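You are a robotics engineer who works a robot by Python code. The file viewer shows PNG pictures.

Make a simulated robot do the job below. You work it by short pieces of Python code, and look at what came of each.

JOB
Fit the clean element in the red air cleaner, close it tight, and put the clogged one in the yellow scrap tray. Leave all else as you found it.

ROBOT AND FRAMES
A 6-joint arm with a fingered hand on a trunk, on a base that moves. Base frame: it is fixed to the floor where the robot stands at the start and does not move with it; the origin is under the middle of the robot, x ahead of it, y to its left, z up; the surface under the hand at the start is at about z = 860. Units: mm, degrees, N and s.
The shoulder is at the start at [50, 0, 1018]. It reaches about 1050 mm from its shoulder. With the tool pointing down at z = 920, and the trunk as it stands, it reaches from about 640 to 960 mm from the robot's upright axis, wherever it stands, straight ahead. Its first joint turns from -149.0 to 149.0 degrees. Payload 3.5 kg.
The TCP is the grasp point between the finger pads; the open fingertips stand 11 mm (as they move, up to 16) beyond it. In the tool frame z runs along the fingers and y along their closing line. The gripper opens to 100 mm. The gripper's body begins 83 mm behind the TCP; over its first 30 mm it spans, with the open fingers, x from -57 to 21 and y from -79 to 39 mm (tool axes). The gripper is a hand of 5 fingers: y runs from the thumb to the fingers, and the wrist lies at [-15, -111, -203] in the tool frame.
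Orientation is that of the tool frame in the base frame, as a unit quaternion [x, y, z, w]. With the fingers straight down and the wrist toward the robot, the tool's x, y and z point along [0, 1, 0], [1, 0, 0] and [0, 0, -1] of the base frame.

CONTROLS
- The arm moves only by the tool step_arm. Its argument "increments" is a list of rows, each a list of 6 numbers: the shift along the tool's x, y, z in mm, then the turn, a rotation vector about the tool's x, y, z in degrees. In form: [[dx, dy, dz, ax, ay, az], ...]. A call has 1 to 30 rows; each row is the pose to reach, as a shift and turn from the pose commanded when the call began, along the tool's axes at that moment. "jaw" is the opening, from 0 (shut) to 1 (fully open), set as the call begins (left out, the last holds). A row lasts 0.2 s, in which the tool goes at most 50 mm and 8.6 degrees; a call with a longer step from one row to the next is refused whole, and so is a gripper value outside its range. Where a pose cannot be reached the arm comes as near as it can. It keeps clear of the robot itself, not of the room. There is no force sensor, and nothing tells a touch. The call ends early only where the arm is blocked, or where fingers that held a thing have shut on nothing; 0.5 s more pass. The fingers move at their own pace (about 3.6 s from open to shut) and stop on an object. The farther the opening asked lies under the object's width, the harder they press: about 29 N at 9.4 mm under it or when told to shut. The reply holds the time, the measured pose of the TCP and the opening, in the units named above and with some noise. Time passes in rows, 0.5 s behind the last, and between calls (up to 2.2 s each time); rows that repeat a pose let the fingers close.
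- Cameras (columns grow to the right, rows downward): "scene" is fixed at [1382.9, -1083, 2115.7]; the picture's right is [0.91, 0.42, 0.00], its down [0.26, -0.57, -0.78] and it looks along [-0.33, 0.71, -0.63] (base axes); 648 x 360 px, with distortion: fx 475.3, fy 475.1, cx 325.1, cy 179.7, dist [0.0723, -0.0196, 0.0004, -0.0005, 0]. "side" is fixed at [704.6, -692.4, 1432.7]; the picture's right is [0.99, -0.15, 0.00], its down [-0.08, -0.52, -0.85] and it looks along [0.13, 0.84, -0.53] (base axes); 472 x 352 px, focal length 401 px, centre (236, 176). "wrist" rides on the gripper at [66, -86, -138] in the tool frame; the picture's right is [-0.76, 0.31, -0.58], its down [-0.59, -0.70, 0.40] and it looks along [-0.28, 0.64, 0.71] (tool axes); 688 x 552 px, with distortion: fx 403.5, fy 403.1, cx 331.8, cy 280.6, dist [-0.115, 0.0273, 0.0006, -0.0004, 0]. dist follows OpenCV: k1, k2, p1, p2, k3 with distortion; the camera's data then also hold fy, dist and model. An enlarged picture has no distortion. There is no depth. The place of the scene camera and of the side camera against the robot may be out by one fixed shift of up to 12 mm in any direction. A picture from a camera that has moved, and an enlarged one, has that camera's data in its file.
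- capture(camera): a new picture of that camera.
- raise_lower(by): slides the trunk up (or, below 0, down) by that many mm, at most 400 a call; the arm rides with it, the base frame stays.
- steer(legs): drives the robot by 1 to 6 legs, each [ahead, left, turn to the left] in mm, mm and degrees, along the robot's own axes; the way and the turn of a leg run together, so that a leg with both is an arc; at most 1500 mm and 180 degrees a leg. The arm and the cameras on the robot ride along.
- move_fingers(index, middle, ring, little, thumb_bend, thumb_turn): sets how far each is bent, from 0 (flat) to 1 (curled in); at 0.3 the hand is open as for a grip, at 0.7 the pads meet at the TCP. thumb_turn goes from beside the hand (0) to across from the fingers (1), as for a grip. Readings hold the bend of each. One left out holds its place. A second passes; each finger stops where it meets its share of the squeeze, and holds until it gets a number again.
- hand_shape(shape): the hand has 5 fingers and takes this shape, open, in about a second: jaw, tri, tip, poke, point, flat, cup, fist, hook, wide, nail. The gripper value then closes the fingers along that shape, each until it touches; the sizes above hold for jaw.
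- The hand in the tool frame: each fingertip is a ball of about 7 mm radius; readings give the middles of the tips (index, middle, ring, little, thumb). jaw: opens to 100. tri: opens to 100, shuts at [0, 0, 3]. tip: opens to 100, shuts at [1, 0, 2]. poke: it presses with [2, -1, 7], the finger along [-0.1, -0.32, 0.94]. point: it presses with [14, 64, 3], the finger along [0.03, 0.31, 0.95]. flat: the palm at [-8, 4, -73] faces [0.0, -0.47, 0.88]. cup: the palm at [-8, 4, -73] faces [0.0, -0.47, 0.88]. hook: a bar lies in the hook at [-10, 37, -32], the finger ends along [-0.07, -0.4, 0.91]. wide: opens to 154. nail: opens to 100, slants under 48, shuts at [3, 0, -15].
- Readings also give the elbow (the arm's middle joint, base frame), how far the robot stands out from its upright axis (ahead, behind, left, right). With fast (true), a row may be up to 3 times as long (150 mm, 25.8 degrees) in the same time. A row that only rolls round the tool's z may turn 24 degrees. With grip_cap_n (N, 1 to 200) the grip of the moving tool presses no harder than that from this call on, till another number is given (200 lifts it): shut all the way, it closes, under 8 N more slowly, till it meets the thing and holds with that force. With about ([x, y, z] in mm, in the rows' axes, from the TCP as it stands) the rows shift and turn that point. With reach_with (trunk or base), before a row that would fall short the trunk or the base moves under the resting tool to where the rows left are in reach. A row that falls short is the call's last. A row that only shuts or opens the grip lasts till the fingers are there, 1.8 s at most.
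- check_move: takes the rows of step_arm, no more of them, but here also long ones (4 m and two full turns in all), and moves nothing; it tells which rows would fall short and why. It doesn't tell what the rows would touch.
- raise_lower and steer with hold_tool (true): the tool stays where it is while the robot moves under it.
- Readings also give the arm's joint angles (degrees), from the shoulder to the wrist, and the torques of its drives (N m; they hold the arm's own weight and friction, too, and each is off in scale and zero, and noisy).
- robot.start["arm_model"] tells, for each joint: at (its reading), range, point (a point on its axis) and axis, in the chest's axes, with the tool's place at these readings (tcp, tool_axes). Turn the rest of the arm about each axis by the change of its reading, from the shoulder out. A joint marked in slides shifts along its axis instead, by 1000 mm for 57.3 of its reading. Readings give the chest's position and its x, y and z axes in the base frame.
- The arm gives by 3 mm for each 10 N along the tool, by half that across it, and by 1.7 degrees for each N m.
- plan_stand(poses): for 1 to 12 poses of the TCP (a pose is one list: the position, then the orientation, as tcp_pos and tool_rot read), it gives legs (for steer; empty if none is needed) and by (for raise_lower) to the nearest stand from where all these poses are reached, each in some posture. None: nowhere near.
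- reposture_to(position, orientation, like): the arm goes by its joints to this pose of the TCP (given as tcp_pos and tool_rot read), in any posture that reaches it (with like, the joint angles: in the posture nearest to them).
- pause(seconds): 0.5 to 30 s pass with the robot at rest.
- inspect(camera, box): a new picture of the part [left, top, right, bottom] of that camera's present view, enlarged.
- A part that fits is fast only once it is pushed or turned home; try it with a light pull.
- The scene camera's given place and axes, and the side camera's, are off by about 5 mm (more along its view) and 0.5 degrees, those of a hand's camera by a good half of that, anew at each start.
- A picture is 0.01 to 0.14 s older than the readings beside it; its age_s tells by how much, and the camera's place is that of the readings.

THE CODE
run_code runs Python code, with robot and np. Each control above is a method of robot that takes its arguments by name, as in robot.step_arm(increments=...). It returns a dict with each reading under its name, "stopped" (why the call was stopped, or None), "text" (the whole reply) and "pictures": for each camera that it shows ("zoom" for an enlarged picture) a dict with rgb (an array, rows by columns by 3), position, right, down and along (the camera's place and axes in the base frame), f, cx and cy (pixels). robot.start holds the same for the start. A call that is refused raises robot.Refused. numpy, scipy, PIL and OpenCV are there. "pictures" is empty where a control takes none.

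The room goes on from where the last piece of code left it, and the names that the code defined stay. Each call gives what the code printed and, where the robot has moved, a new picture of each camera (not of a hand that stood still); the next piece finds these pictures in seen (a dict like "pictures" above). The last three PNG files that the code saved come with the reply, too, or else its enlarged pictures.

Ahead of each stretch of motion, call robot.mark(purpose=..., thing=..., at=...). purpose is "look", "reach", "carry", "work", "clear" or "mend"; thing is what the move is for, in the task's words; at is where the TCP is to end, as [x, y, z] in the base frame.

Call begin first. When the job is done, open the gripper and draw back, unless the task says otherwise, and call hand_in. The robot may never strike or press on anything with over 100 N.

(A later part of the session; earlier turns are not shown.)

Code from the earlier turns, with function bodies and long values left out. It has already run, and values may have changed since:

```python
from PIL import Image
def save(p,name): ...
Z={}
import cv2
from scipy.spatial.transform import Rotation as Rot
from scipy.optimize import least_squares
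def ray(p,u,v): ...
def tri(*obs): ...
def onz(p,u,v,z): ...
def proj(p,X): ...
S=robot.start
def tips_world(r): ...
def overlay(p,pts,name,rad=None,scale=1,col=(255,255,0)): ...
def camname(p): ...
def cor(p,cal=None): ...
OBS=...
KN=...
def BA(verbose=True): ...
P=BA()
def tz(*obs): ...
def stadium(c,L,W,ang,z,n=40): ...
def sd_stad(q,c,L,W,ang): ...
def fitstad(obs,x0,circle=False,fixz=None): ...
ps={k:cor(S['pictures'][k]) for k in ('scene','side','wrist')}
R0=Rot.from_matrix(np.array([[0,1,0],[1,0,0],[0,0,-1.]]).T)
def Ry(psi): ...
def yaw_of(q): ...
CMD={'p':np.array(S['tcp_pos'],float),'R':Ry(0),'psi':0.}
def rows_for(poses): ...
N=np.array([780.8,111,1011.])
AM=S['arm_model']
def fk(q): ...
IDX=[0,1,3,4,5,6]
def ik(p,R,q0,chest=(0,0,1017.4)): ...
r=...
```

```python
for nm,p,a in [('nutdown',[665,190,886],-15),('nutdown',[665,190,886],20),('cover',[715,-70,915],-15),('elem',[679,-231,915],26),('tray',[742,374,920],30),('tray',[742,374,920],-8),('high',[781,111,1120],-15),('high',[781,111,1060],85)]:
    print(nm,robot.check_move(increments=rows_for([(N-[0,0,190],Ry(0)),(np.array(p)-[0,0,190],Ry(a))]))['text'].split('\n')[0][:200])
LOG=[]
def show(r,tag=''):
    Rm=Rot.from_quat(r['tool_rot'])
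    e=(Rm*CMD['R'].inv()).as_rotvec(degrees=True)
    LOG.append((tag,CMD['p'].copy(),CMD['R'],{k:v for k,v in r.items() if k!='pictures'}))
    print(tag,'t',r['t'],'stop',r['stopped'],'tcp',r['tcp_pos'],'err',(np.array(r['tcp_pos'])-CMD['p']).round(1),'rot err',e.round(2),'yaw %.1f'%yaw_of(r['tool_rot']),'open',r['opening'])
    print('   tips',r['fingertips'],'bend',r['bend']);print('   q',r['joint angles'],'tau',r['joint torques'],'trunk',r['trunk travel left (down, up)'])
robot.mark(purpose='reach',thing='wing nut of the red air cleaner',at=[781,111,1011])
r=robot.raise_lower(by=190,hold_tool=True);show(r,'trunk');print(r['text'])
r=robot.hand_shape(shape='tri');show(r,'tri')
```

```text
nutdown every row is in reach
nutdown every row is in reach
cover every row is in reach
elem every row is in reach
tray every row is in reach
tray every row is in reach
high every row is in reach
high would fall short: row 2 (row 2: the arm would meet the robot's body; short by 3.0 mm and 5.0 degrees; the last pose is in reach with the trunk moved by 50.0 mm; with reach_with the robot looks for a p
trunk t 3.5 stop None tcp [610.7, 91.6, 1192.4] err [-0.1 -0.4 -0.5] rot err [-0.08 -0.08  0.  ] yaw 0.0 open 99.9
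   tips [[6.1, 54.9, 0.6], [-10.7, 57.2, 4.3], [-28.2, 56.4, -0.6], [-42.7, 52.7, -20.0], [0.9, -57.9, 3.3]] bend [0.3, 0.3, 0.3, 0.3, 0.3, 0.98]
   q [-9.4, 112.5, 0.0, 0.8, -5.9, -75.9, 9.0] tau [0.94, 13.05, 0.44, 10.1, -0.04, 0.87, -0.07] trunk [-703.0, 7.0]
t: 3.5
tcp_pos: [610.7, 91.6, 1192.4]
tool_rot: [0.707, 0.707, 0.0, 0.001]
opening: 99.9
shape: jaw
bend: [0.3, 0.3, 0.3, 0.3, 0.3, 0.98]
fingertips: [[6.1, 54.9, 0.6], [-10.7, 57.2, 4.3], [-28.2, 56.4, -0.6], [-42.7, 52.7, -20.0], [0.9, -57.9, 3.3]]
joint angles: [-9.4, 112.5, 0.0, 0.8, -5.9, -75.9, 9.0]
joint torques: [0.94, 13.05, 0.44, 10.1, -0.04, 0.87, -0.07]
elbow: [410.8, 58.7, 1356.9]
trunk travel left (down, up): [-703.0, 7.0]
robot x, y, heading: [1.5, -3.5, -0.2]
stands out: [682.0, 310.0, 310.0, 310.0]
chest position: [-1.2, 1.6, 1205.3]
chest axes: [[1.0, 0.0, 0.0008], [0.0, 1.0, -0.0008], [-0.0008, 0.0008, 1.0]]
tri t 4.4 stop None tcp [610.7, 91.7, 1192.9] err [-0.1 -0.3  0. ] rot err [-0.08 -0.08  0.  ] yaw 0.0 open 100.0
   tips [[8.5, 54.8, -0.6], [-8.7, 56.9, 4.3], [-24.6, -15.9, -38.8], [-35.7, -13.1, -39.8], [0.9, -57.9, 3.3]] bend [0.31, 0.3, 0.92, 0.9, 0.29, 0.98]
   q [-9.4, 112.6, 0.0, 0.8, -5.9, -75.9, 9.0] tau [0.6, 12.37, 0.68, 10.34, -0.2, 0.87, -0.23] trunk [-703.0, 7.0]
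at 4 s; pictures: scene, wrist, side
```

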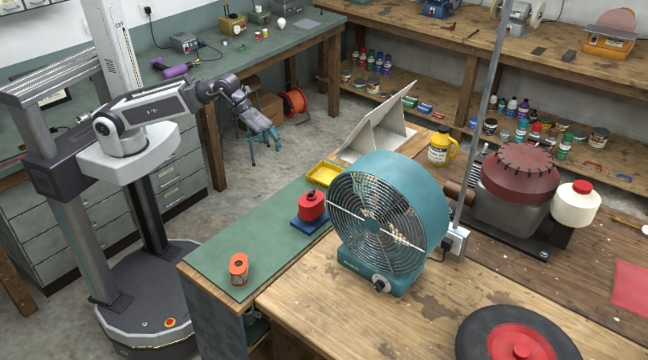

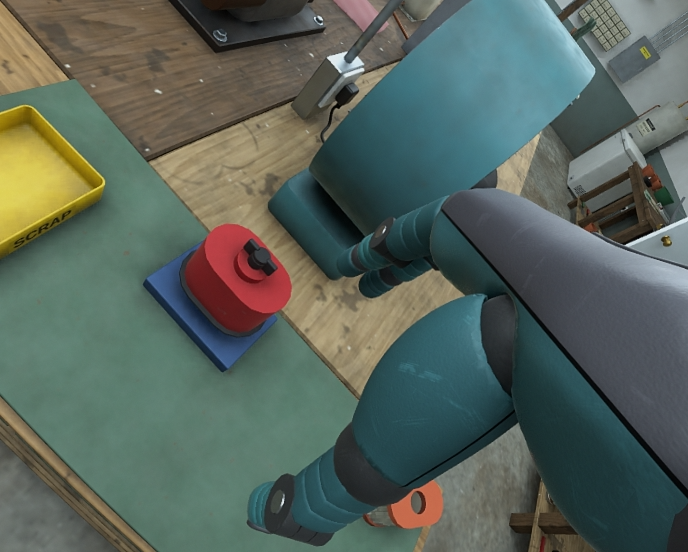

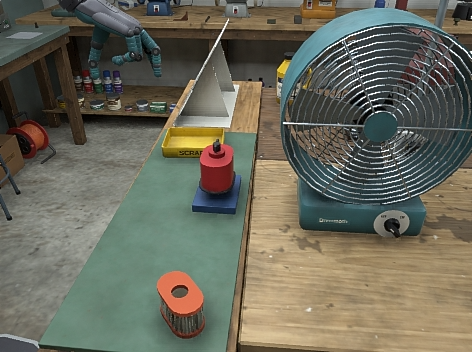

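```python
def path(wps,v=36.,w=7.,blend=40.,nmin=2):
    """wps: list of (p,psi); blended polyline from the commanded pose, eased in and out"""
    W=[np.r_[CMD['p'],CMD['psi']]]+[np.r_[np.array(p,float),a] for p,a in wps]
    D=[W[0]]
    for i in range(1,len(W)-1):
        a,b,c=W[i-1],W[i],W[i+1]
        bl=blend[i-1] if hasattr(blend,'__len__') else blend
        l1=np.linalg.norm((b-a)[:3]);l2=np.linalg.norm((c-b)[:3])
        f1=min(bl/max(l1,1e-6),1 if i==1 else .5);f2=min(bl/max(l2,1e-6),1 if i==len(W)-2 else .5)
        s=b+(a-b)*f1;e=b+(c-b)*f2
        for t in np.linspace(0,1,20): D.append((1-t)**2*s+2*t*(1-t)*b+t*t*e)
    D.append(W[-1]);D=np.array(D);d=np.diff(D,axis=0)
    c=np.r_[0,np.cumsum(np.maximum(np.linalg.norm(d[:,:3],axis=1)/v,np.abs(d[:,3])/w)+1e-9)]
    n=nmin
    while True:
        k=np.arange(n);pr=np.minimum(1,np.minimum(k+1,n-k)/2.5)
        if pr.sum()>=c[-1]: break
        n+=1
    s=np.cumsum(pr)/pr.sum()*c[-1]
    return np.stack([np.interp(s,c,D[:,j]) for j in range(4)],1)
TILT={'R':Rot.identity()}   # extra turn in the tool frame
def run(Q,tag='',hold=0,check=True,**kw):
    Q=list(Q)+[Q[-1]]*hold
    poses=[(q[:3],Ry(q[3])*TILT['R']) for q in Q]
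    rows=rows_for(poses)
    if check:
        c=robot.check_move(increments=rows)['text']
        if not c.startswith('every row'): raise RuntimeError(c)
    r=robot.step_arm(increments=rows,**kw)
    CMD.update(p=np.array(Q[-1][:3]),R=poses[-1][1],psi=Q[-1][3])
    show(r,tag)
    if r['stopped']: print('STOPPED!!',r['text'])
    return r
def here(): return np.r_[CMD['p'],CMD['psi']]
def zoom(cam,X,half,key=None,last=None):
    p=cor((last or r)['pictures'][cam]) if cam=='wrist' else ps[cam]
    u,v=proj(p,X)[0];h,w_=p['rgb'].shape[:2];hx=half*w_/h
    u=np.clip(u,hx,w_-hx);v=np.clip(v,half,h-half)
    z=robot.inspect(camera=cam,box=[int(u-hx),int(v-half),int(u+hx),int(v+half)])['pictures']['zoom']
    if key: Z[key]=z
    return z
r=run(path([([775,110.5,1095],-13),([780.8,111,1050],-15)],blend=45),'above nut',jaw=0.5)
print(r['pictures'].keys())
zoom('wrist',[781,111,1005],70,'w7');zoom('side',[781,111,1030],36,'s7');zoom('scene',[781,111,1030],28,'c7');R7=r
```

```text
above nut t 6.7 stop None tcp [782.2, 110.7, 1050.3] err [ 1.4 -0.3  0.3] rot err [-0.18 -0.14  0.21] yaw -14.8 open 49.4
   tips [[8.1, 31.7, 3.8], [-9.8, 32.3, 3.1], [-24.3, -16.9, -40.7], [-33.6, -16.8, -48.0], [-0.2, -33.2, 3.5]] bend [0.5, 0.5, 0.94, 0.96, 0.51, 1.0]
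   q [-11.3, 94.2, 0.0, 8.9, -17.7, -61.2, 30.0] tau [0.86, 16.35, -0.13, 1.73, -0.43, 0.91, -0.16] trunk [-703.0, 7.0]
dict_keys([])
Traceback (most recent call last):
  File "code13", line 45, in <module>
    zoom('wrist',[781,111,1005],70,'w7');zoom('side',[781,111,1030],36,'s7');zoom('scene',[781,111,1030],28,'c7');R7=r
    ~~~~^^^^^^^^^^^^^^^^^^^^^^^^^^^^^^^^
  File "code13", line 37, in zoom
    p=cor((last or r)['pictures'][cam]) if cam=='wrist' else ps[cam]
          ~~~~~~~~~~~~~~~~~~~~~~~^^^^^
KeyError: 'wrist'
at 7 s; pictures: scene, wrist, side
```

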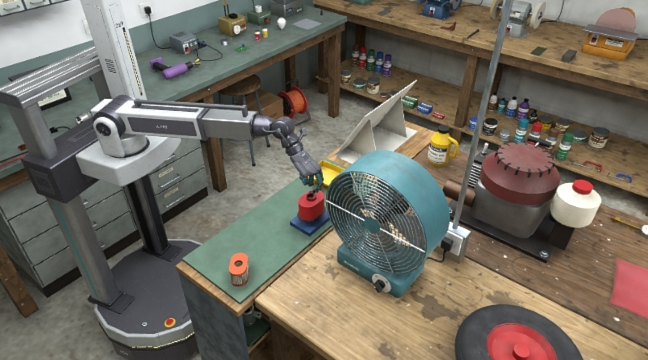

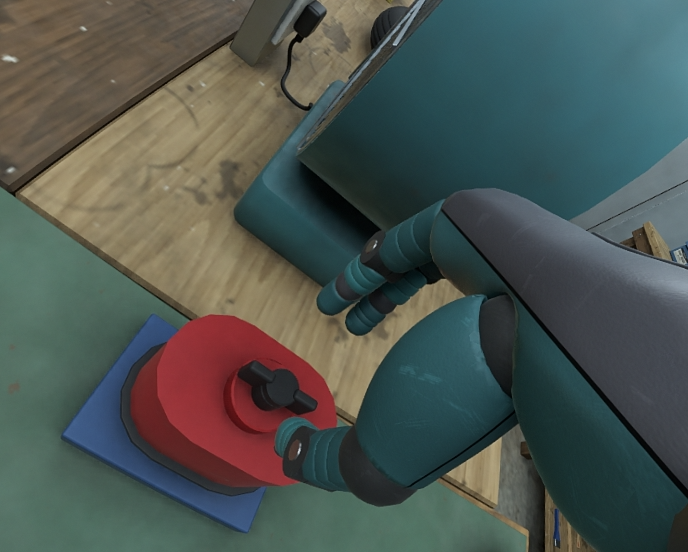

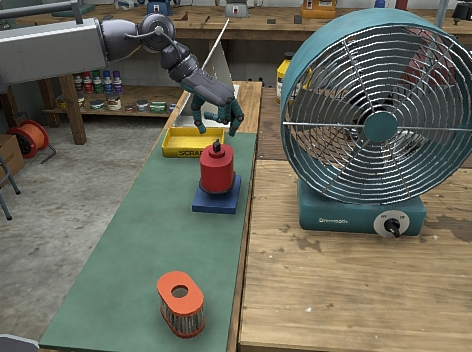

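```python
def zoom(cam,X,half,key=None):
    p=cor(robot.capture(camera='wrist')['pictures']['wrist']) if cam=='wrist' else ps[cam]
    u,v=proj(p,X)[0];h,w_=p['rgb'].shape[:2];hx=half*w_/h
    u=np.clip(u,hx,w_-hx);v=np.clip(v,half,h-half)
    z=robot.inspect(camera=cam,box=[int(u-hx),int(v-half),int(u+hx),int(v+half)])['pictures']['zoom']
    if key: Z[key]=z
    return z
R7=r
zoom('wrist',[781,111,1005],70,'w7');zoom('side',[781,111,1030],36,'s7');zoom('scene',[781,111,1030],28,'c7');zoom('wrist',[781,111,930],140,'w8')
T7=tips_world(R7)
print(overlay(cor(Z['w7']),[P['nut']],'a.png',9,1))
print(overlay(cor(Z['s7']),T7[[0,1,4]],'b.png',7,2))
print(overlay(cor(Z['w8']),[P['b1t'],P['b2t'],P['b1b']],'c.png',1,1))
```

```text
[[390.03 251.99]]
[[312.97 141.9 ]
 [309.88 157.69]
 [168.45 143.06]]
[[412.51 482.39]
 [508.67 246.74]
 [393.21 481.59]]
at 7 s; pictures: a.png, b.png, c.png
```

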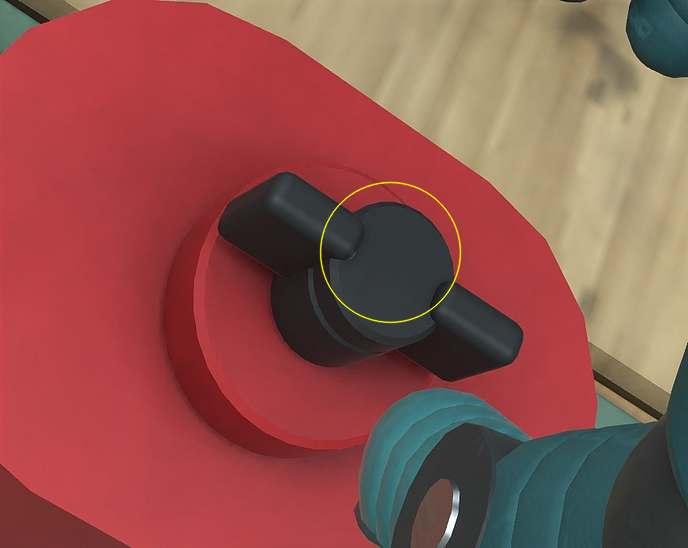

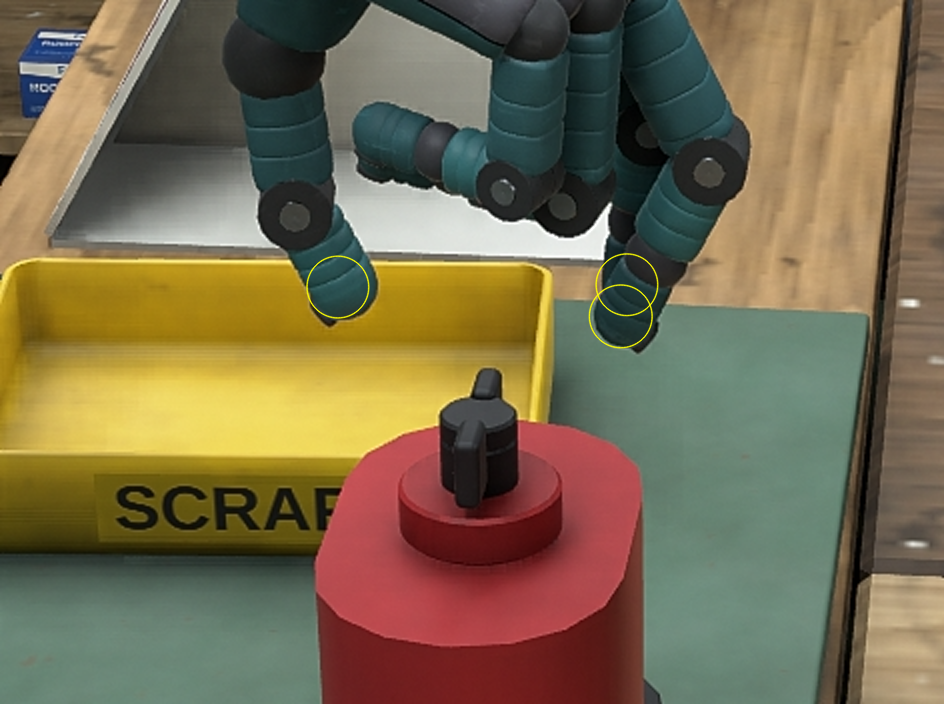

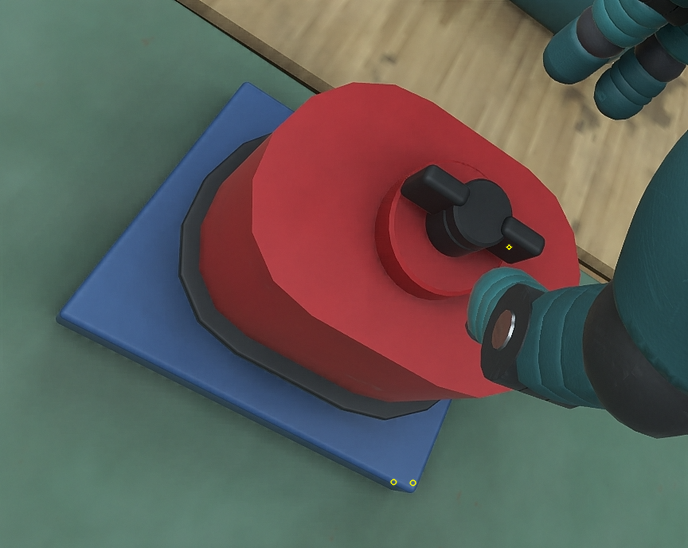

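```python
OBS['nut'].append(('w7',391.5,273));OBS['b1t'].append(('w8',412,491));OBS['b1b'].append(('w8',393,489))
OBS['b4t']=[('w8',61,317),('w1',111,221)];OBS['b3t']=[('w8',249,82),('s1',335,179)]
KN+=[(T7[4],'s7',170.5,142.5),(T7[1],'s7',312,158)]
P=BA()
print(overlay(cor(Z['w8']),T7[[0,1,4]],'a.png',7,1))
print(overlay(cor(Z['c7']),T7[[0,1,4]],'b.png',7,2))
```

```text
cost 14.659161633975407 104 table 871.3581269680687 2.0252215784509757
{'scene': array([ 1.66,  0.44, -0.32,  1.  ,  0.02,  0.  ]), 'side': array([-8.06, -0.33,  5.72, -0.12,  0.02,  0.12]), 'wrist': array([-2.01, -2.21,  3.61, -0.14, -0.12, -0.11])}
nut [ 778.93  112.28 1015.56] [1.04 1.83 1.53]
hole [ 677.52 -228.44  931.  ] [1.5  1.77 2.22]
b1t [713.55  58.26 890.01] [1.16 1.82 1.92]
b1b [713.02  57.93 871.72] [1.18 1.83 1.96]
b2t [809.01  32.88 890.97] [1.23 1.9  2.04]
matFR [940.07 439.18 871.29] [2.05 2.96 2.13]
matFL [655.11 517.33 871.29] [1.96 3.96 2.12]
trayFR [833.   419.84 904.88] [1.82 2.94 2.26]
trayFL [670.09 444.88 907.36] [1.8  4.21 2.59]
trayNL [648.17 326.37 906.06] [1.63 3.69 2.54]
b4t [748.33 191.78 893.03] [1.36 2.07 3.19]
b3t [844.94 165.26 890.69] [1.3  2.02 2.11]
[[569.54  56.84]
 [621.41  92.12]
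 [504.67 305.77]]
[[382.88 175.05]
 [362.91 190.13]
 [285.66 136.16]]
at 7 s; pictures: a.png, b.png
```

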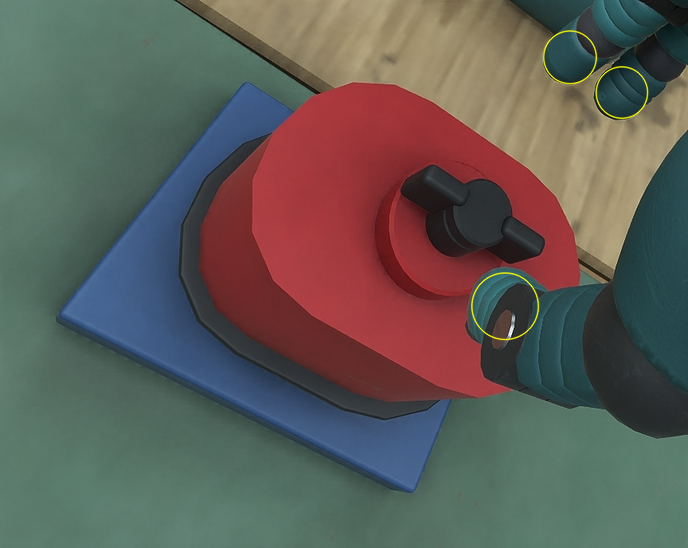

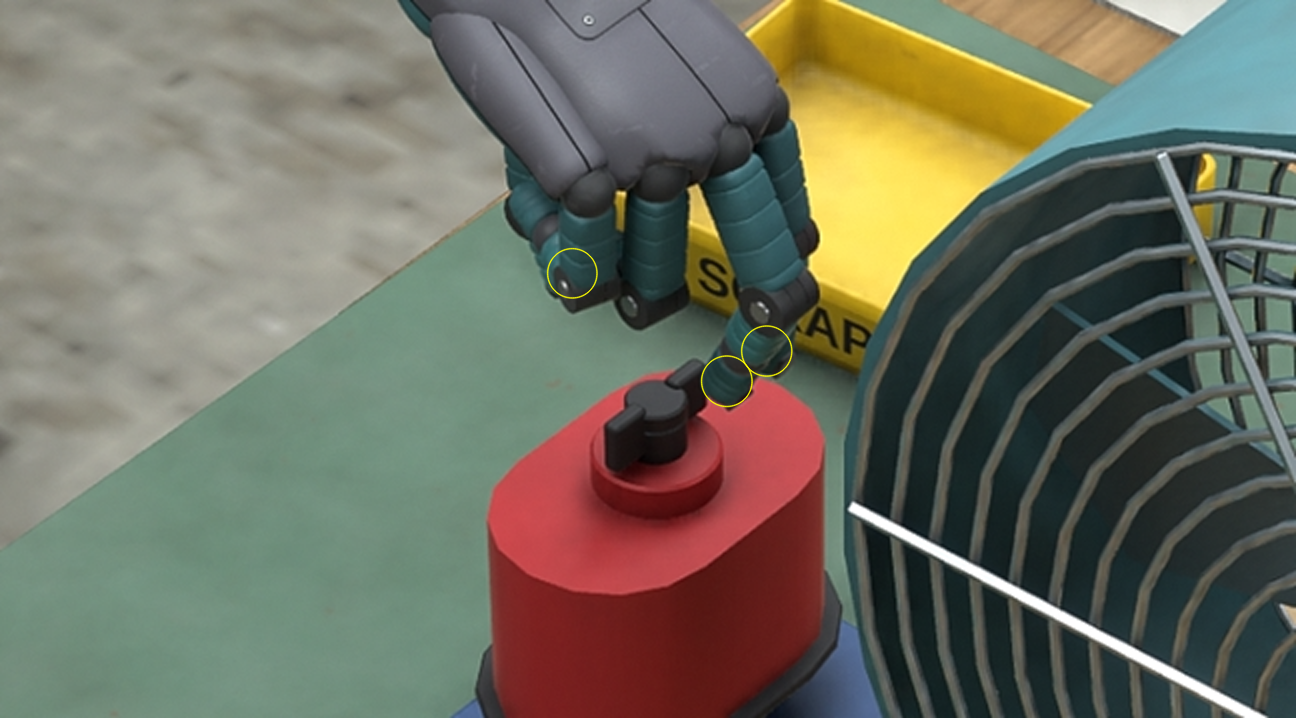

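```python
KN+=[(T7[0],'w8',569.5,57),(T7[1],'w8',620.5,93),(T7[1],'c7',363.5,191)]
P=BA(False);print(P['nut'])
NX=P['nut'][:2].copy()
HUB=np.array([-0.6,1.4,0])
def tcp_for(xy,z,psi,off=None):
    o=Ry(psi).apply(HUB if off is None else off);return np.array([xy[0]-o[0],xy[1]-o[1],z])
BIAS=np.array([1.0,-0.3,0])
g=tcp_for(NX,1011,-15)
robot.mark(purpose='reach',thing='wing nut of the red air cleaner',at=[float(a) for a in g.round()])
r=run(path([(g-BIAS,-15)],v=18),'at nut')
if np.linalg.norm(np.array(r['tcp_pos'])-g)<2:
    r=run([here()],'grip',jaw=0,hold=1)
zoom('wrist',[779,112,1005],90,'w9');zoom('side',[779,112,1015],30,'s9');
```

```text
[ 778.93  112.25 1015.67]
at nut t 8.7 stop None tcp [777.4, 112.6, 1010.3] err [ 0.7 -0.9 -0.7] rot err [-0.18 -0.14  0.21] yaw -14.8 open 49.4
   tips [[8.1, 31.7, 3.8], [-9.8, 32.3, 3.1], [-24.3, -16.9, -40.7], [-33.6, -16.8, -48.0], [-0.2, -33.2, 3.5]] bend [0.5, 0.5, 0.94, 0.96, 0.51, 1.0]
   q [-11.5, 90.7, 0.0, 8.6, -18.5, -57.9, 31.5] tau [0.94, 16.72, 0.29, 0.04, -0.24, 0.91, -0.19] trunk [-703.0, 7.0]
grip t 11.4 stop None tcp [777.1, 109.9, 1010.0] err [ 0.4 -3.6 -1. ] rot err [-0.18 -0.14  0.21] yaw -14.8 open 9.5
   tips [[9.1, 13.1, 3.2], [-9.1, 7.9, 2.6], [-23.4, -19.1, -47.8], [-32.5, -17.6, -57.1], [0.4, -10.8, 0.8]] bend [0.66, 0.7, 0.98, 1.0, 0.66, 1.0]
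   q [-11.4, 90.6, 0.0, 8.5, -18.5, -57.8, 31.5] tau [-1.63, 18.2, 0.15, 2.73, 0.6, 1.63, 0.03] trunk [-703.0, 7.0]
at 11 s; pictures: scene, wrist, side, 058_zoom.png, 059_zoom.png
```

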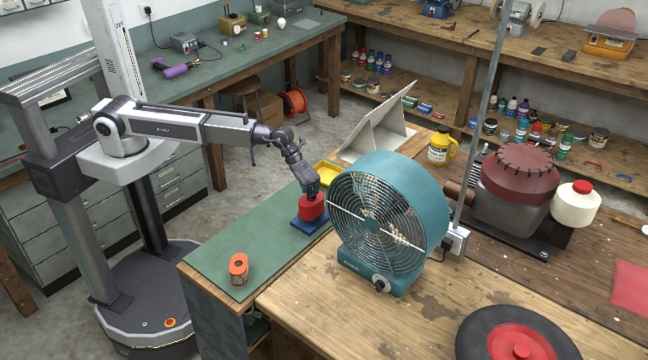

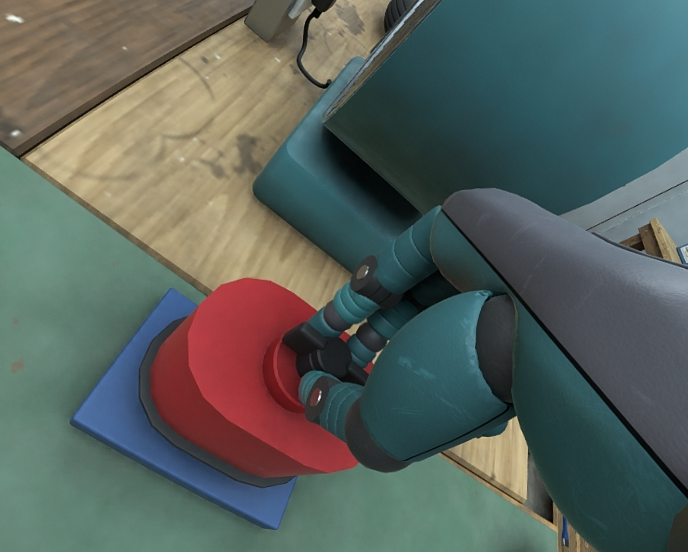

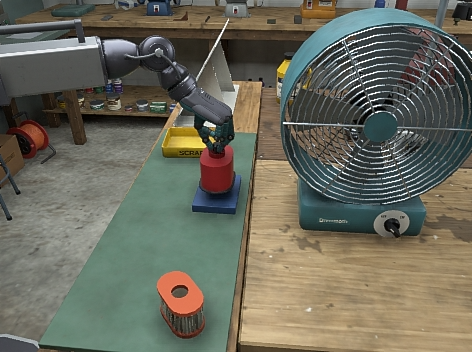

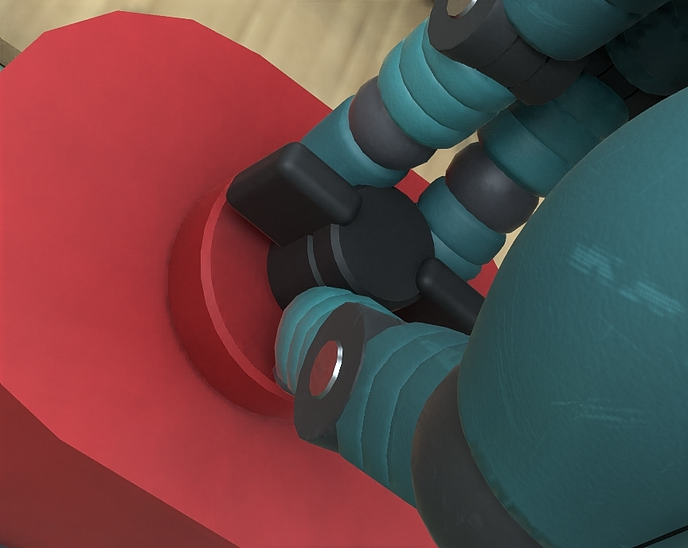

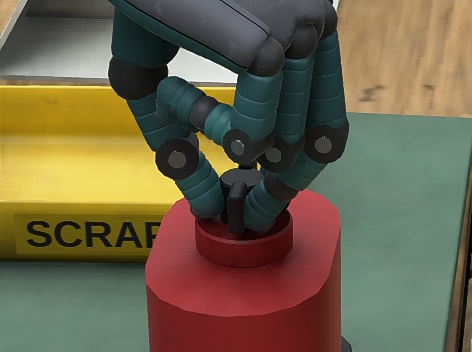

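```python
def turn(psi1,z1=None,off1=None,w=8.,xy=None):
    """turn about the vertical axis through xy; the hub's place in the tool frame blends to off1"""
    xy=NX if xy is None else xy
    psi0=CMD['psi'];z0=CMD['p'][2];z1=z0 if z1 is None else z1
    o0=Ry(psi0).inv().apply(np.r_[xy-CMD['p'][:2],0]);o1=o0 if off1 is None else np.array(off1,float)
    n=2
    while True:
        k=np.arange(n);pr=np.minimum(1,np.minimum(k+1,n-k)/2.)
        if pr.sum()*w>=abs(psi1-psi0): break
        n+=1
    s=np.cumsum(pr)/pr.sum();Q=[]
    for i,t in enumerate(s):
        a=psi0+(psi1-psi0)*t;o=o0+(o1-o0)*min(1,(i+1)/min(4,n))
        Q.append(np.r_[tcp_for(xy,z0+(z1-z0)*t,a,o),a])
    return np.array(Q)
def hub_in_tool(r): return Rot.from_quat(r['tool_rot']).inv().apply(np.r_[NX,r['tcp_pos'][2]]-r['tcp_pos'])
robot.mark(purpose='work',thing='wing nut of the red air cleaner',at=[779,112,1011])
r=run(turn(25,1011,[1.5,1.2,0],w=6),'turn1');print(hub_in_tool(r))
zoom('wrist',[779,112,1005],90,'w9');zoom('side',[779,112,975],45,'s9');zoom('scene',[779,112,975],32,'c9');
```

```text
turn1 t 13.5 stop None tcp [779.8, 109.2, 1009.5] err [ 1.3 -1.2 -1.5] rot err [-0.1   0.06 -0.09] yaw 24.9 open 4.6
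   tips [[10.8, 13.2, 2.8], [-10.1, 6.8, 2.3], [-23.1, -19.0, -54.6], [-32.2, -17.2, -63.3], [-0.5, -10.2, 2.6]] bend [0.65, 0.71, 1.0, 1.0, 0.66, 1.0]
   q [-4.2, 90.6, 0.0, 9.0, 14.9, -56.4, -25.1] tau [0.1, 19.67, 0.51, 1.35, 0.73, 1.35, -0.11] trunk [-703.0, 7.0]
[ 3.14  0.5  -0.  ]
at 13 s; pictures: scene, wrist, side, 064_zoom.png, 065_zoom.png, 066_zoom.png
```

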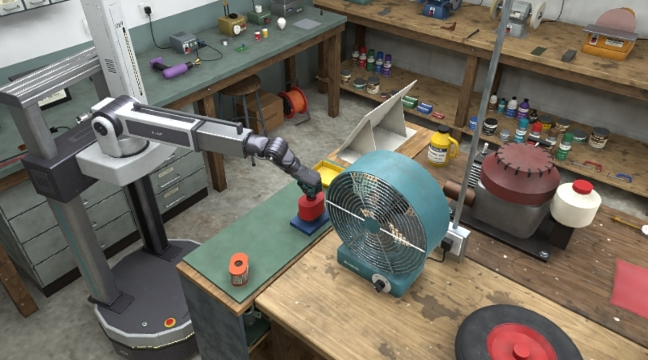

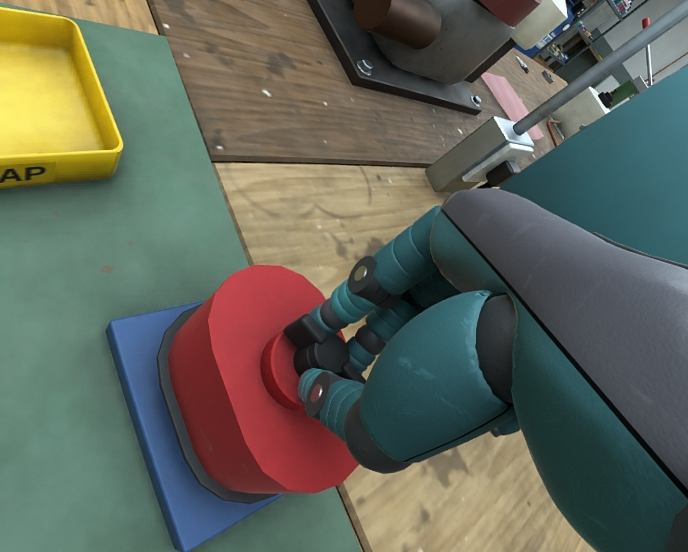

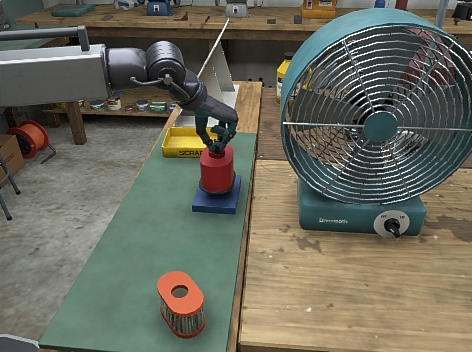

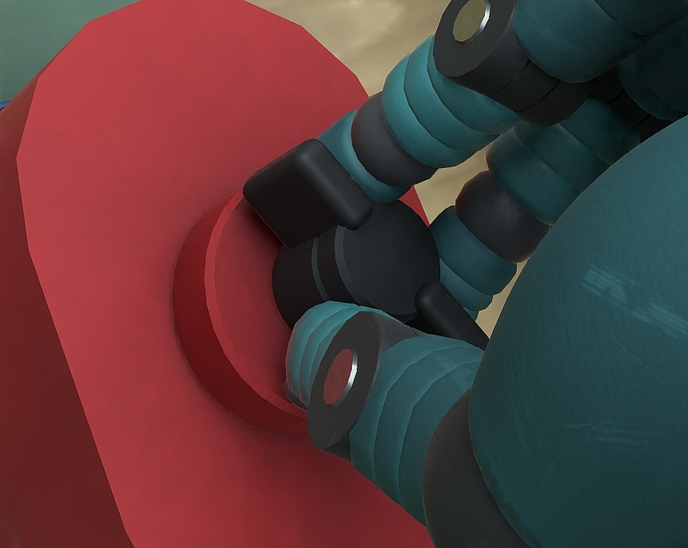

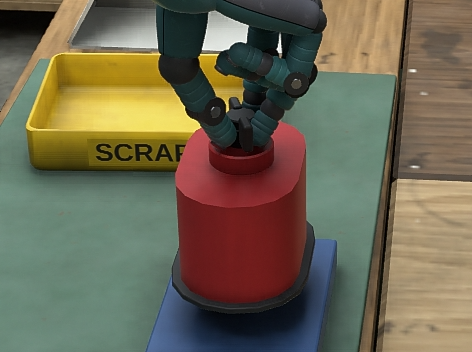

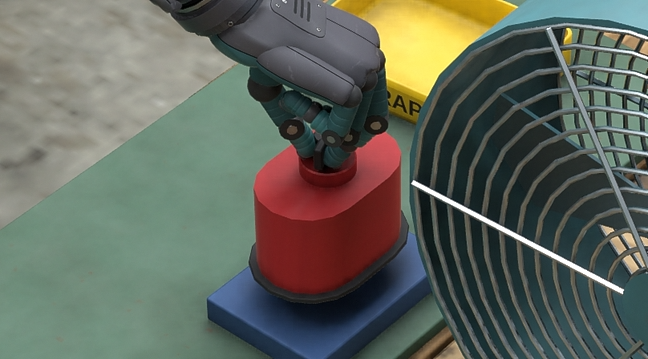

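```python
r=run(turn(90,1012.5,[2,0.8,0],w=8),'turn1b',grip_cap_n=16);print(hub_in_tool(r))
zoom('wrist',[779,112,1005],70,'w10');zoom('side',[779,112,1000],30,'s10');zoom('scene',[779,112,1000],25,'c10');R10=r
```

```text
turn1b t 16.0 stop None tcp [782.9, 110.1, 1010.8] err [ 2.  -1.4 -1.7] rot err [ 0.11 -0.   -0.23] yaw 89.8 open 8.1
   tips [[8.6, 13.0, 3.3], [-8.8, 9.1, 3.0], [-23.1, -19.5, -56.3], [-32.2, -17.2, -63.3], [-0.5, -12.8, 1.9]] bend [0.65, 0.69, 1.0, 1.0, 0.66, 1.0]
   q [0.3, 90.6, 0.0, 15.3, 37.3, -90.6, -89.7] tau [1.98, 22.06, 0.56, -0.76, 0.86, -0.3, 0.0] trunk [-703.0, 7.0]
[3.98 2.14 0.  ]
at 16 s; pictures: scene, wrist, side, 071_zoom.png, 072_zoom.png, 073_zoom.png
```

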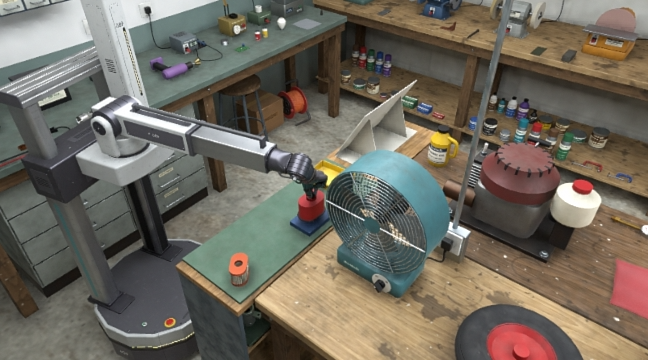

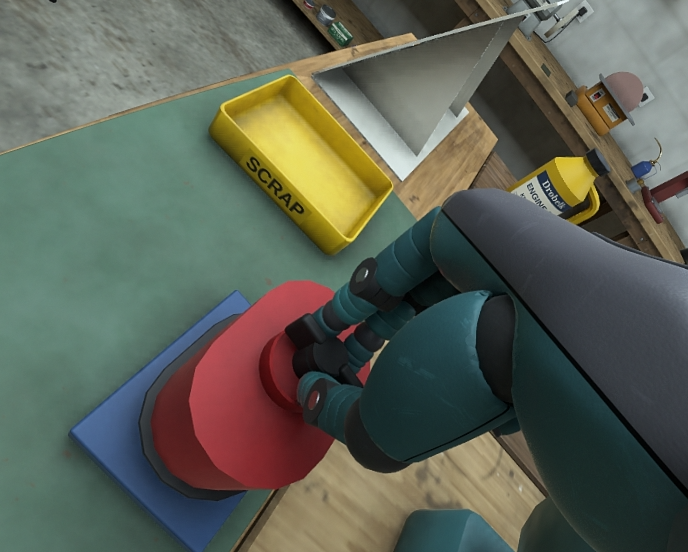

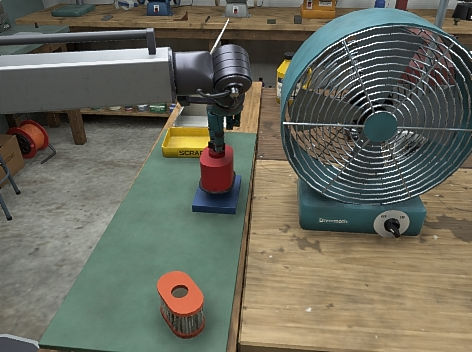

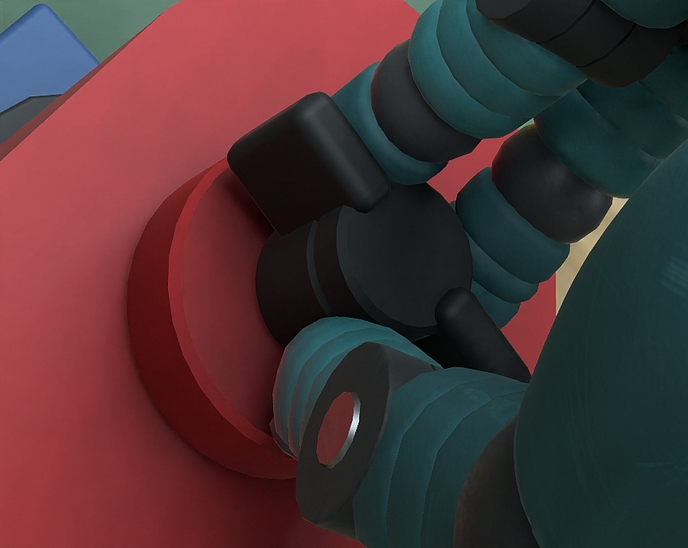

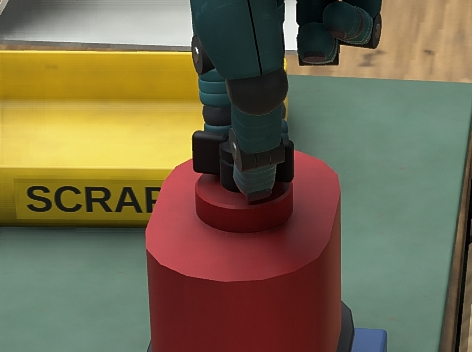

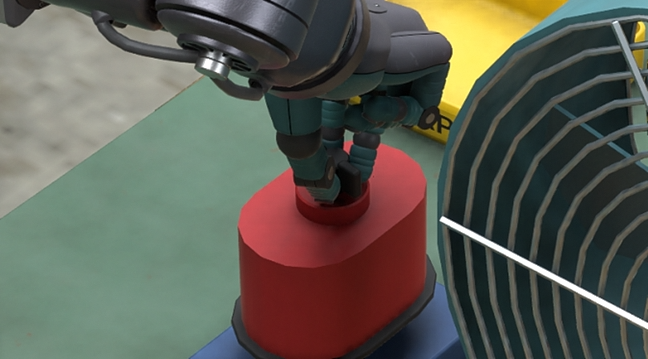

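```python
def draw(p,lines,name,scale=1,col=(255,255,0)):
    p=cor(p);im=p['rgb'].copy()
    if scale!=1: im=cv2.resize(im,None,fx=scale,fy=scale,interpolation=cv2.INTER_CUBIC)
    im=(255*(im/255.)**0.7).astype(np.uint8)
    for L in lines:
        uv=(proj(p,L)+.5)*scale-.5
        cv2.polylines(im,[(uv*16).astype(np.int32)],True,col,1,cv2.LINE_AA,4)
    Image.fromarray(im).save(name)
def circ(c,d,z): t=np.linspace(0,2*np.pi,48);return np.stack([c[0]+d/2*np.cos(t),c[1]+d/2*np.sin(t),0*t+z],1)
def nut_lines(c,zt,ang):
    a=np.radians(ang);e=np.array([np.cos(a),np.sin(a),0]);m=np.array([-e[1],e[0],0]);C=np.array([c[0],c[1],zt]);k=np.array([0,0,1.])
    L=[circ(c,18,zt),circ(c,18,zt-19.3)]
    for s in (1,-1): L.append(np.array([C+s*7*e+1.7*k,C+s*21*e+1.7*k,C+s*21*e-14*k,C+s*7*e-14*k]))
    return L
print(onz(cor(Z['w10']),404,255,1016),onz(cor(Z['w10']),313,101,1017.7),onz(cor(Z['w10']),460,298,1017.7))
draw(Z['w10'],nut_lines(NX,1016,165)+[circ(NX,38,996.3),circ(NX,38,986.6)],'a.png')
draw(Z['s10'],nut_lines(NX,1016,165)+[circ(NX,38,996.3)],'b.png',2)
draw(Z['w7'],nut_lines(NX,1015.6,75)+[circ(NX,38,996.3),circ(NX,38,986.6)],'c.png')
```

```text
[ 779.47  110.79 1016.  ] [ 762.03  118.9  1017.7 ] [ 786.72  109.35 1017.7 ]
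at 16 s; pictures: a.png, b.png, c.png
```

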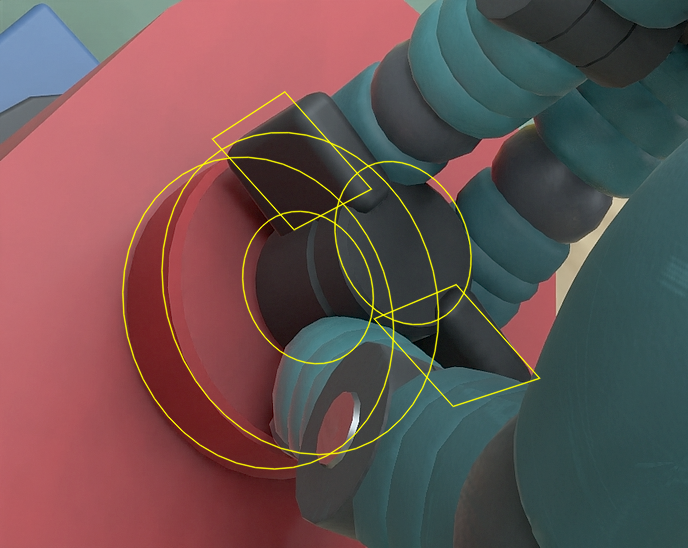

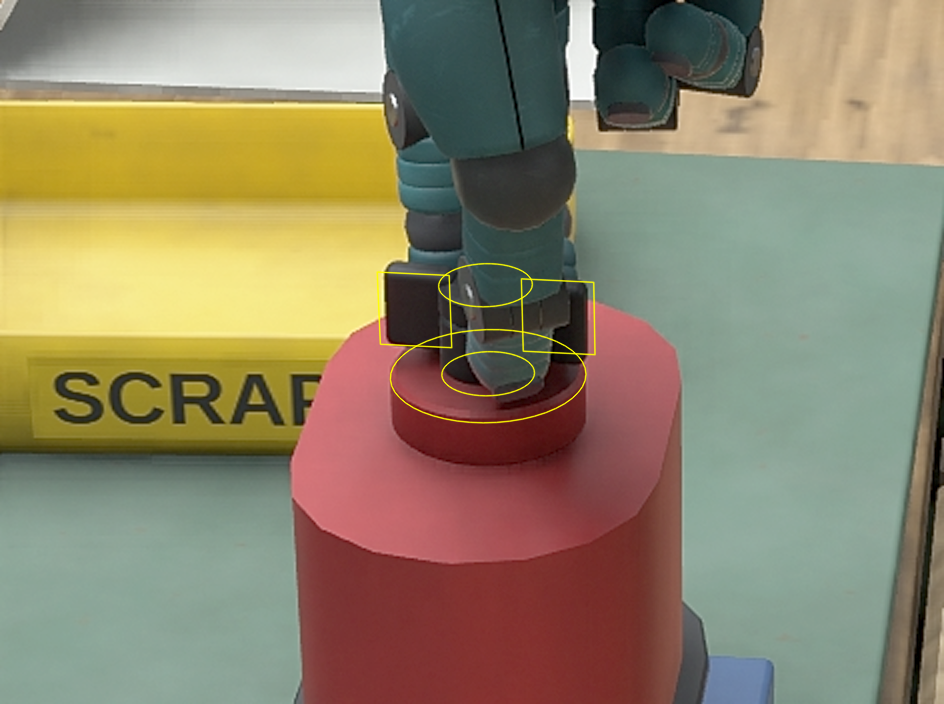

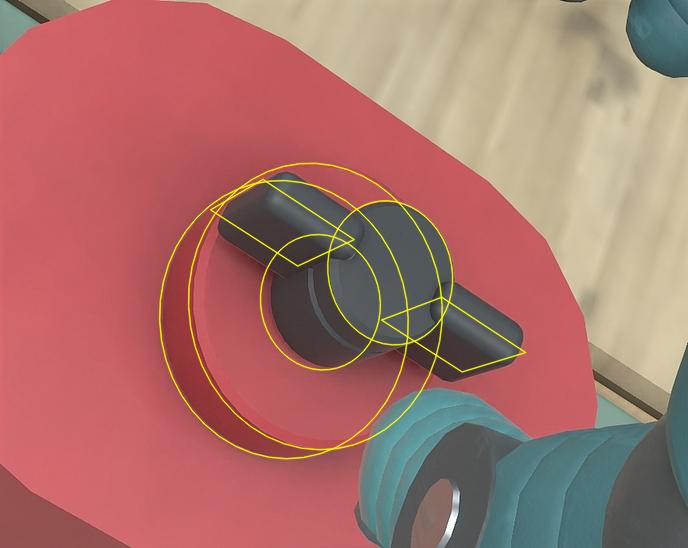

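```python
NX=np.array([779.3,111.4])
def regrip(psi1,z1,jaw=0.55,w=15.,off=(0,1,0)):
    a0=CMD['psi'];sg=np.sign(psi1-a0);c=np.r_[NX-[0.5,0],z1]
    Q=[here(),np.r_[c,a0+sg*6]]
    n=int(np.ceil((abs(psi1-a0)-6-11)/w))
    for a in np.linspace(a0+sg*6,psi1-sg*11,n+1)[1:]: Q.append(np.r_[c,a])
    e=tcp_for(NX,z1,psi1,np.array(off,float))-[0.8,0,0]
    Q+=[np.r_[(c+e)/2,psi1-sg*3.5],np.r_[e,psi1]]
    return run(Q,'back',jaw=jaw)
robot.mark(purpose='reach',thing='wing nut of the red air cleaner',at=[779,111,1012])
r=regrip(-96,1012);print(hub_in_tool(r))
zoom('wrist',[779,112,1005],70,'w11');zoom('side',[779,112,1000],30,'s11');zoom('scene',[779,112,1000],25,'c11');R11=r
draw(Z['w11'],nut_lines(NX,1016,159)+[circ(NX,37,997.5),circ(NX,37,986.6)],'a.png')
draw(Z['s11'],nut_lines(NX,1016,159)+[circ(NX,37,997.5)],'b.png',2)
```

```text
Traceback (most recent call last):
  File "code20", line 12, in <module>
    r=regrip(-96,1012);print(hub_in_tool(r))
  File "code20", line 10, in regrip
    return run(Q,'back',jaw=jaw)
  File "code13", line 29, in run
    if not c.startswith('every row'): raise RuntimeError(c)
                                      ^^^^^^^^^^^^^^^^^^^^^
RuntimeError: would fall short: row 15, 16 (row 15: joint 3, 5 at its end (1 is at the shoulder); short by 1.0 mm and 135.0 degrees; another posture of the arm reaches the last pose; with reach_with the robot looks for a place from which the rows are in reach)
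fingertips at the last pose, as now bent (base frame): [[788.0, 97.0, 1008.0], [770.0, 103.0, 1009.0], [759.0, 132.0, 1068.0], [750.0, 131.0, 1075.0], [781.0, 122.0, 1010.0]]
at 16 s; pictures: scene, wrist, side
```

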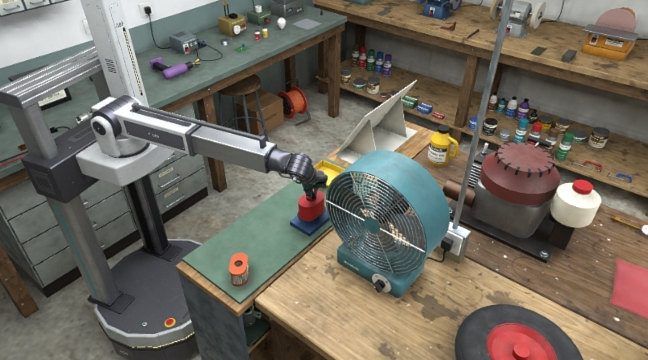

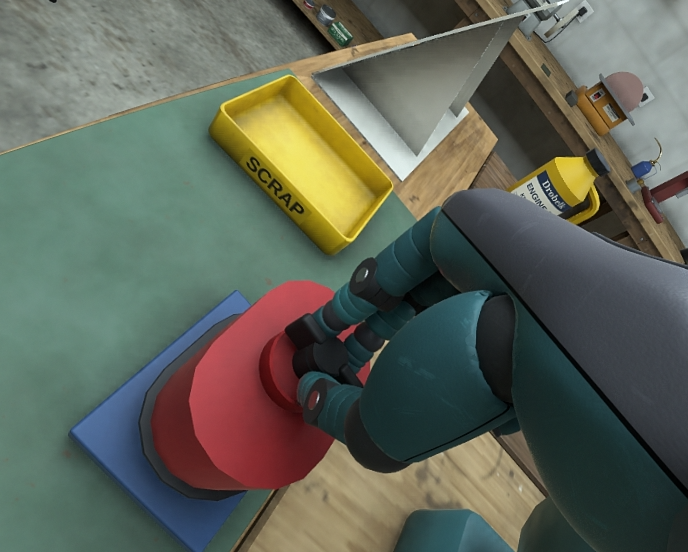

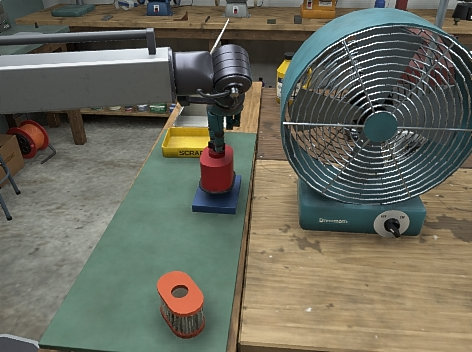

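```python
def rows_for(poses):
    Ri=CMD['R'].inv();out=[];prev=np.zeros(3)
    for p,R in poses:
        v=(Ri*R).as_rotvec(degrees=True);n=np.linalg.norm(v)
        if n>1e-6:
            v2=v/n*(n-360)
            if np.linalg.norm(v2-prev)<np.linalg.norm(v-prev): v=v2
        prev=v
        out.append([round(float(a),4) for a in np.r_[Ri.apply(np.array(p)-CMD['p']),v]])
    return out
r=regrip(-96,1012);print(hub_in_tool(r))
zoom('wrist',[779,112,1005],70,'w11');zoom('side',[779,112,1000],30,'s11');zoom('scene',[779,112,1000],25,'c11');R11=r
draw(Z['w11'],nut_lines(NX,1016,159)+[circ(NX,37,997.5),circ(NX,37,986.6)],'a.png')
draw(Z['s11'],nut_lines(NX,1016,159)+[circ(NX,37,997.5)],'b.png',2)
```

```text
back t 20.9 stop None tcp [780.4, 110.4, 1012.0] err [ 1.8 -2.   0. ] rot err [-0.13 -0.34  0.04] yaw -96.0 open 56.3
   tips [[8.7, 35.1, 4.8], [-9.1, 34.4, 4.3], [-22.8, -16.9, -41.3], [-33.3, -16.0, -48.6], [-0.4, -34.1, 2.9]] bend [0.48, 0.48, 0.94, 0.96, 0.48, 1.0]
   q [-17.0, 90.7, 0.0, 16.0, -35.0, -103.9, 108.4] tau [0.74, 18.77, 0.46, -0.55, -0.7, -0.14, -0.13] trunk [-703.0, 7.0]
[-1.2  -0.88 -0.01]
at 21 s; pictures: scene, wrist, side, a.png, b.png
```

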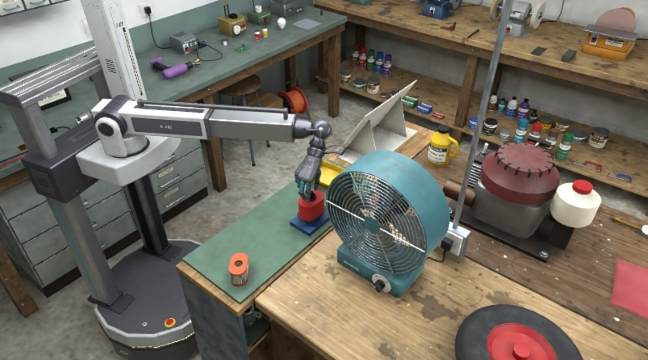

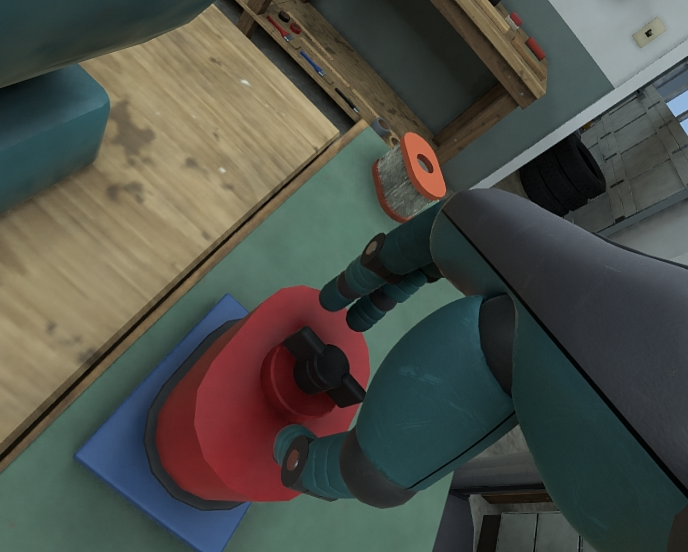

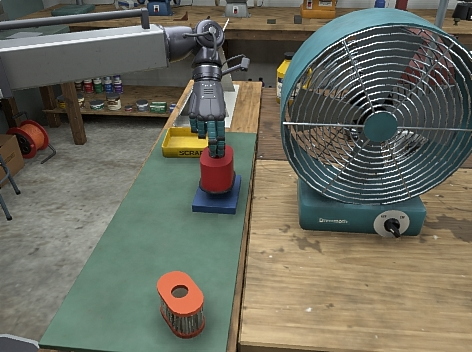

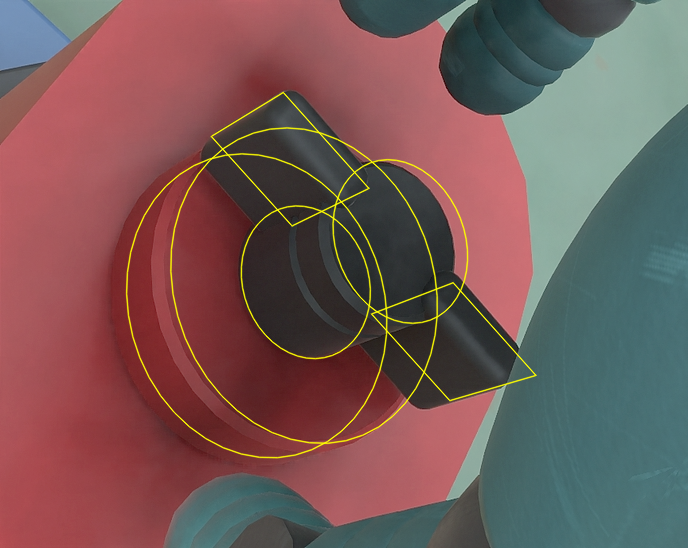

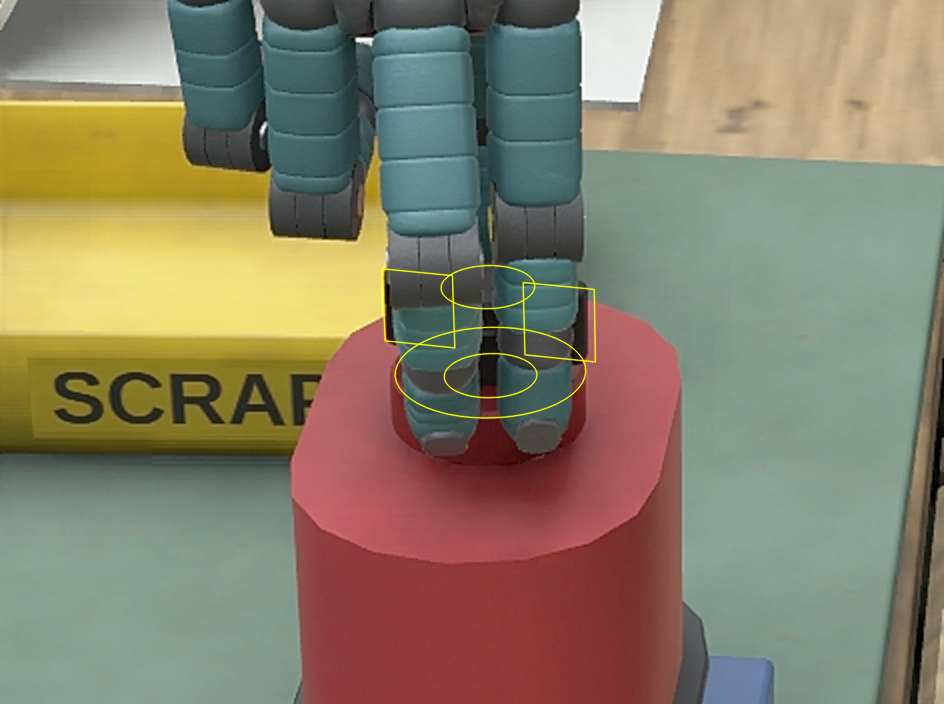

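```python
zoom('wrist',[678,-229,905],55,'w12');zoom('wrist',[779,112,930],150,'w13');
```

```text
at 21 s; pictures: 085_zoom.png, 087_zoom.png
```

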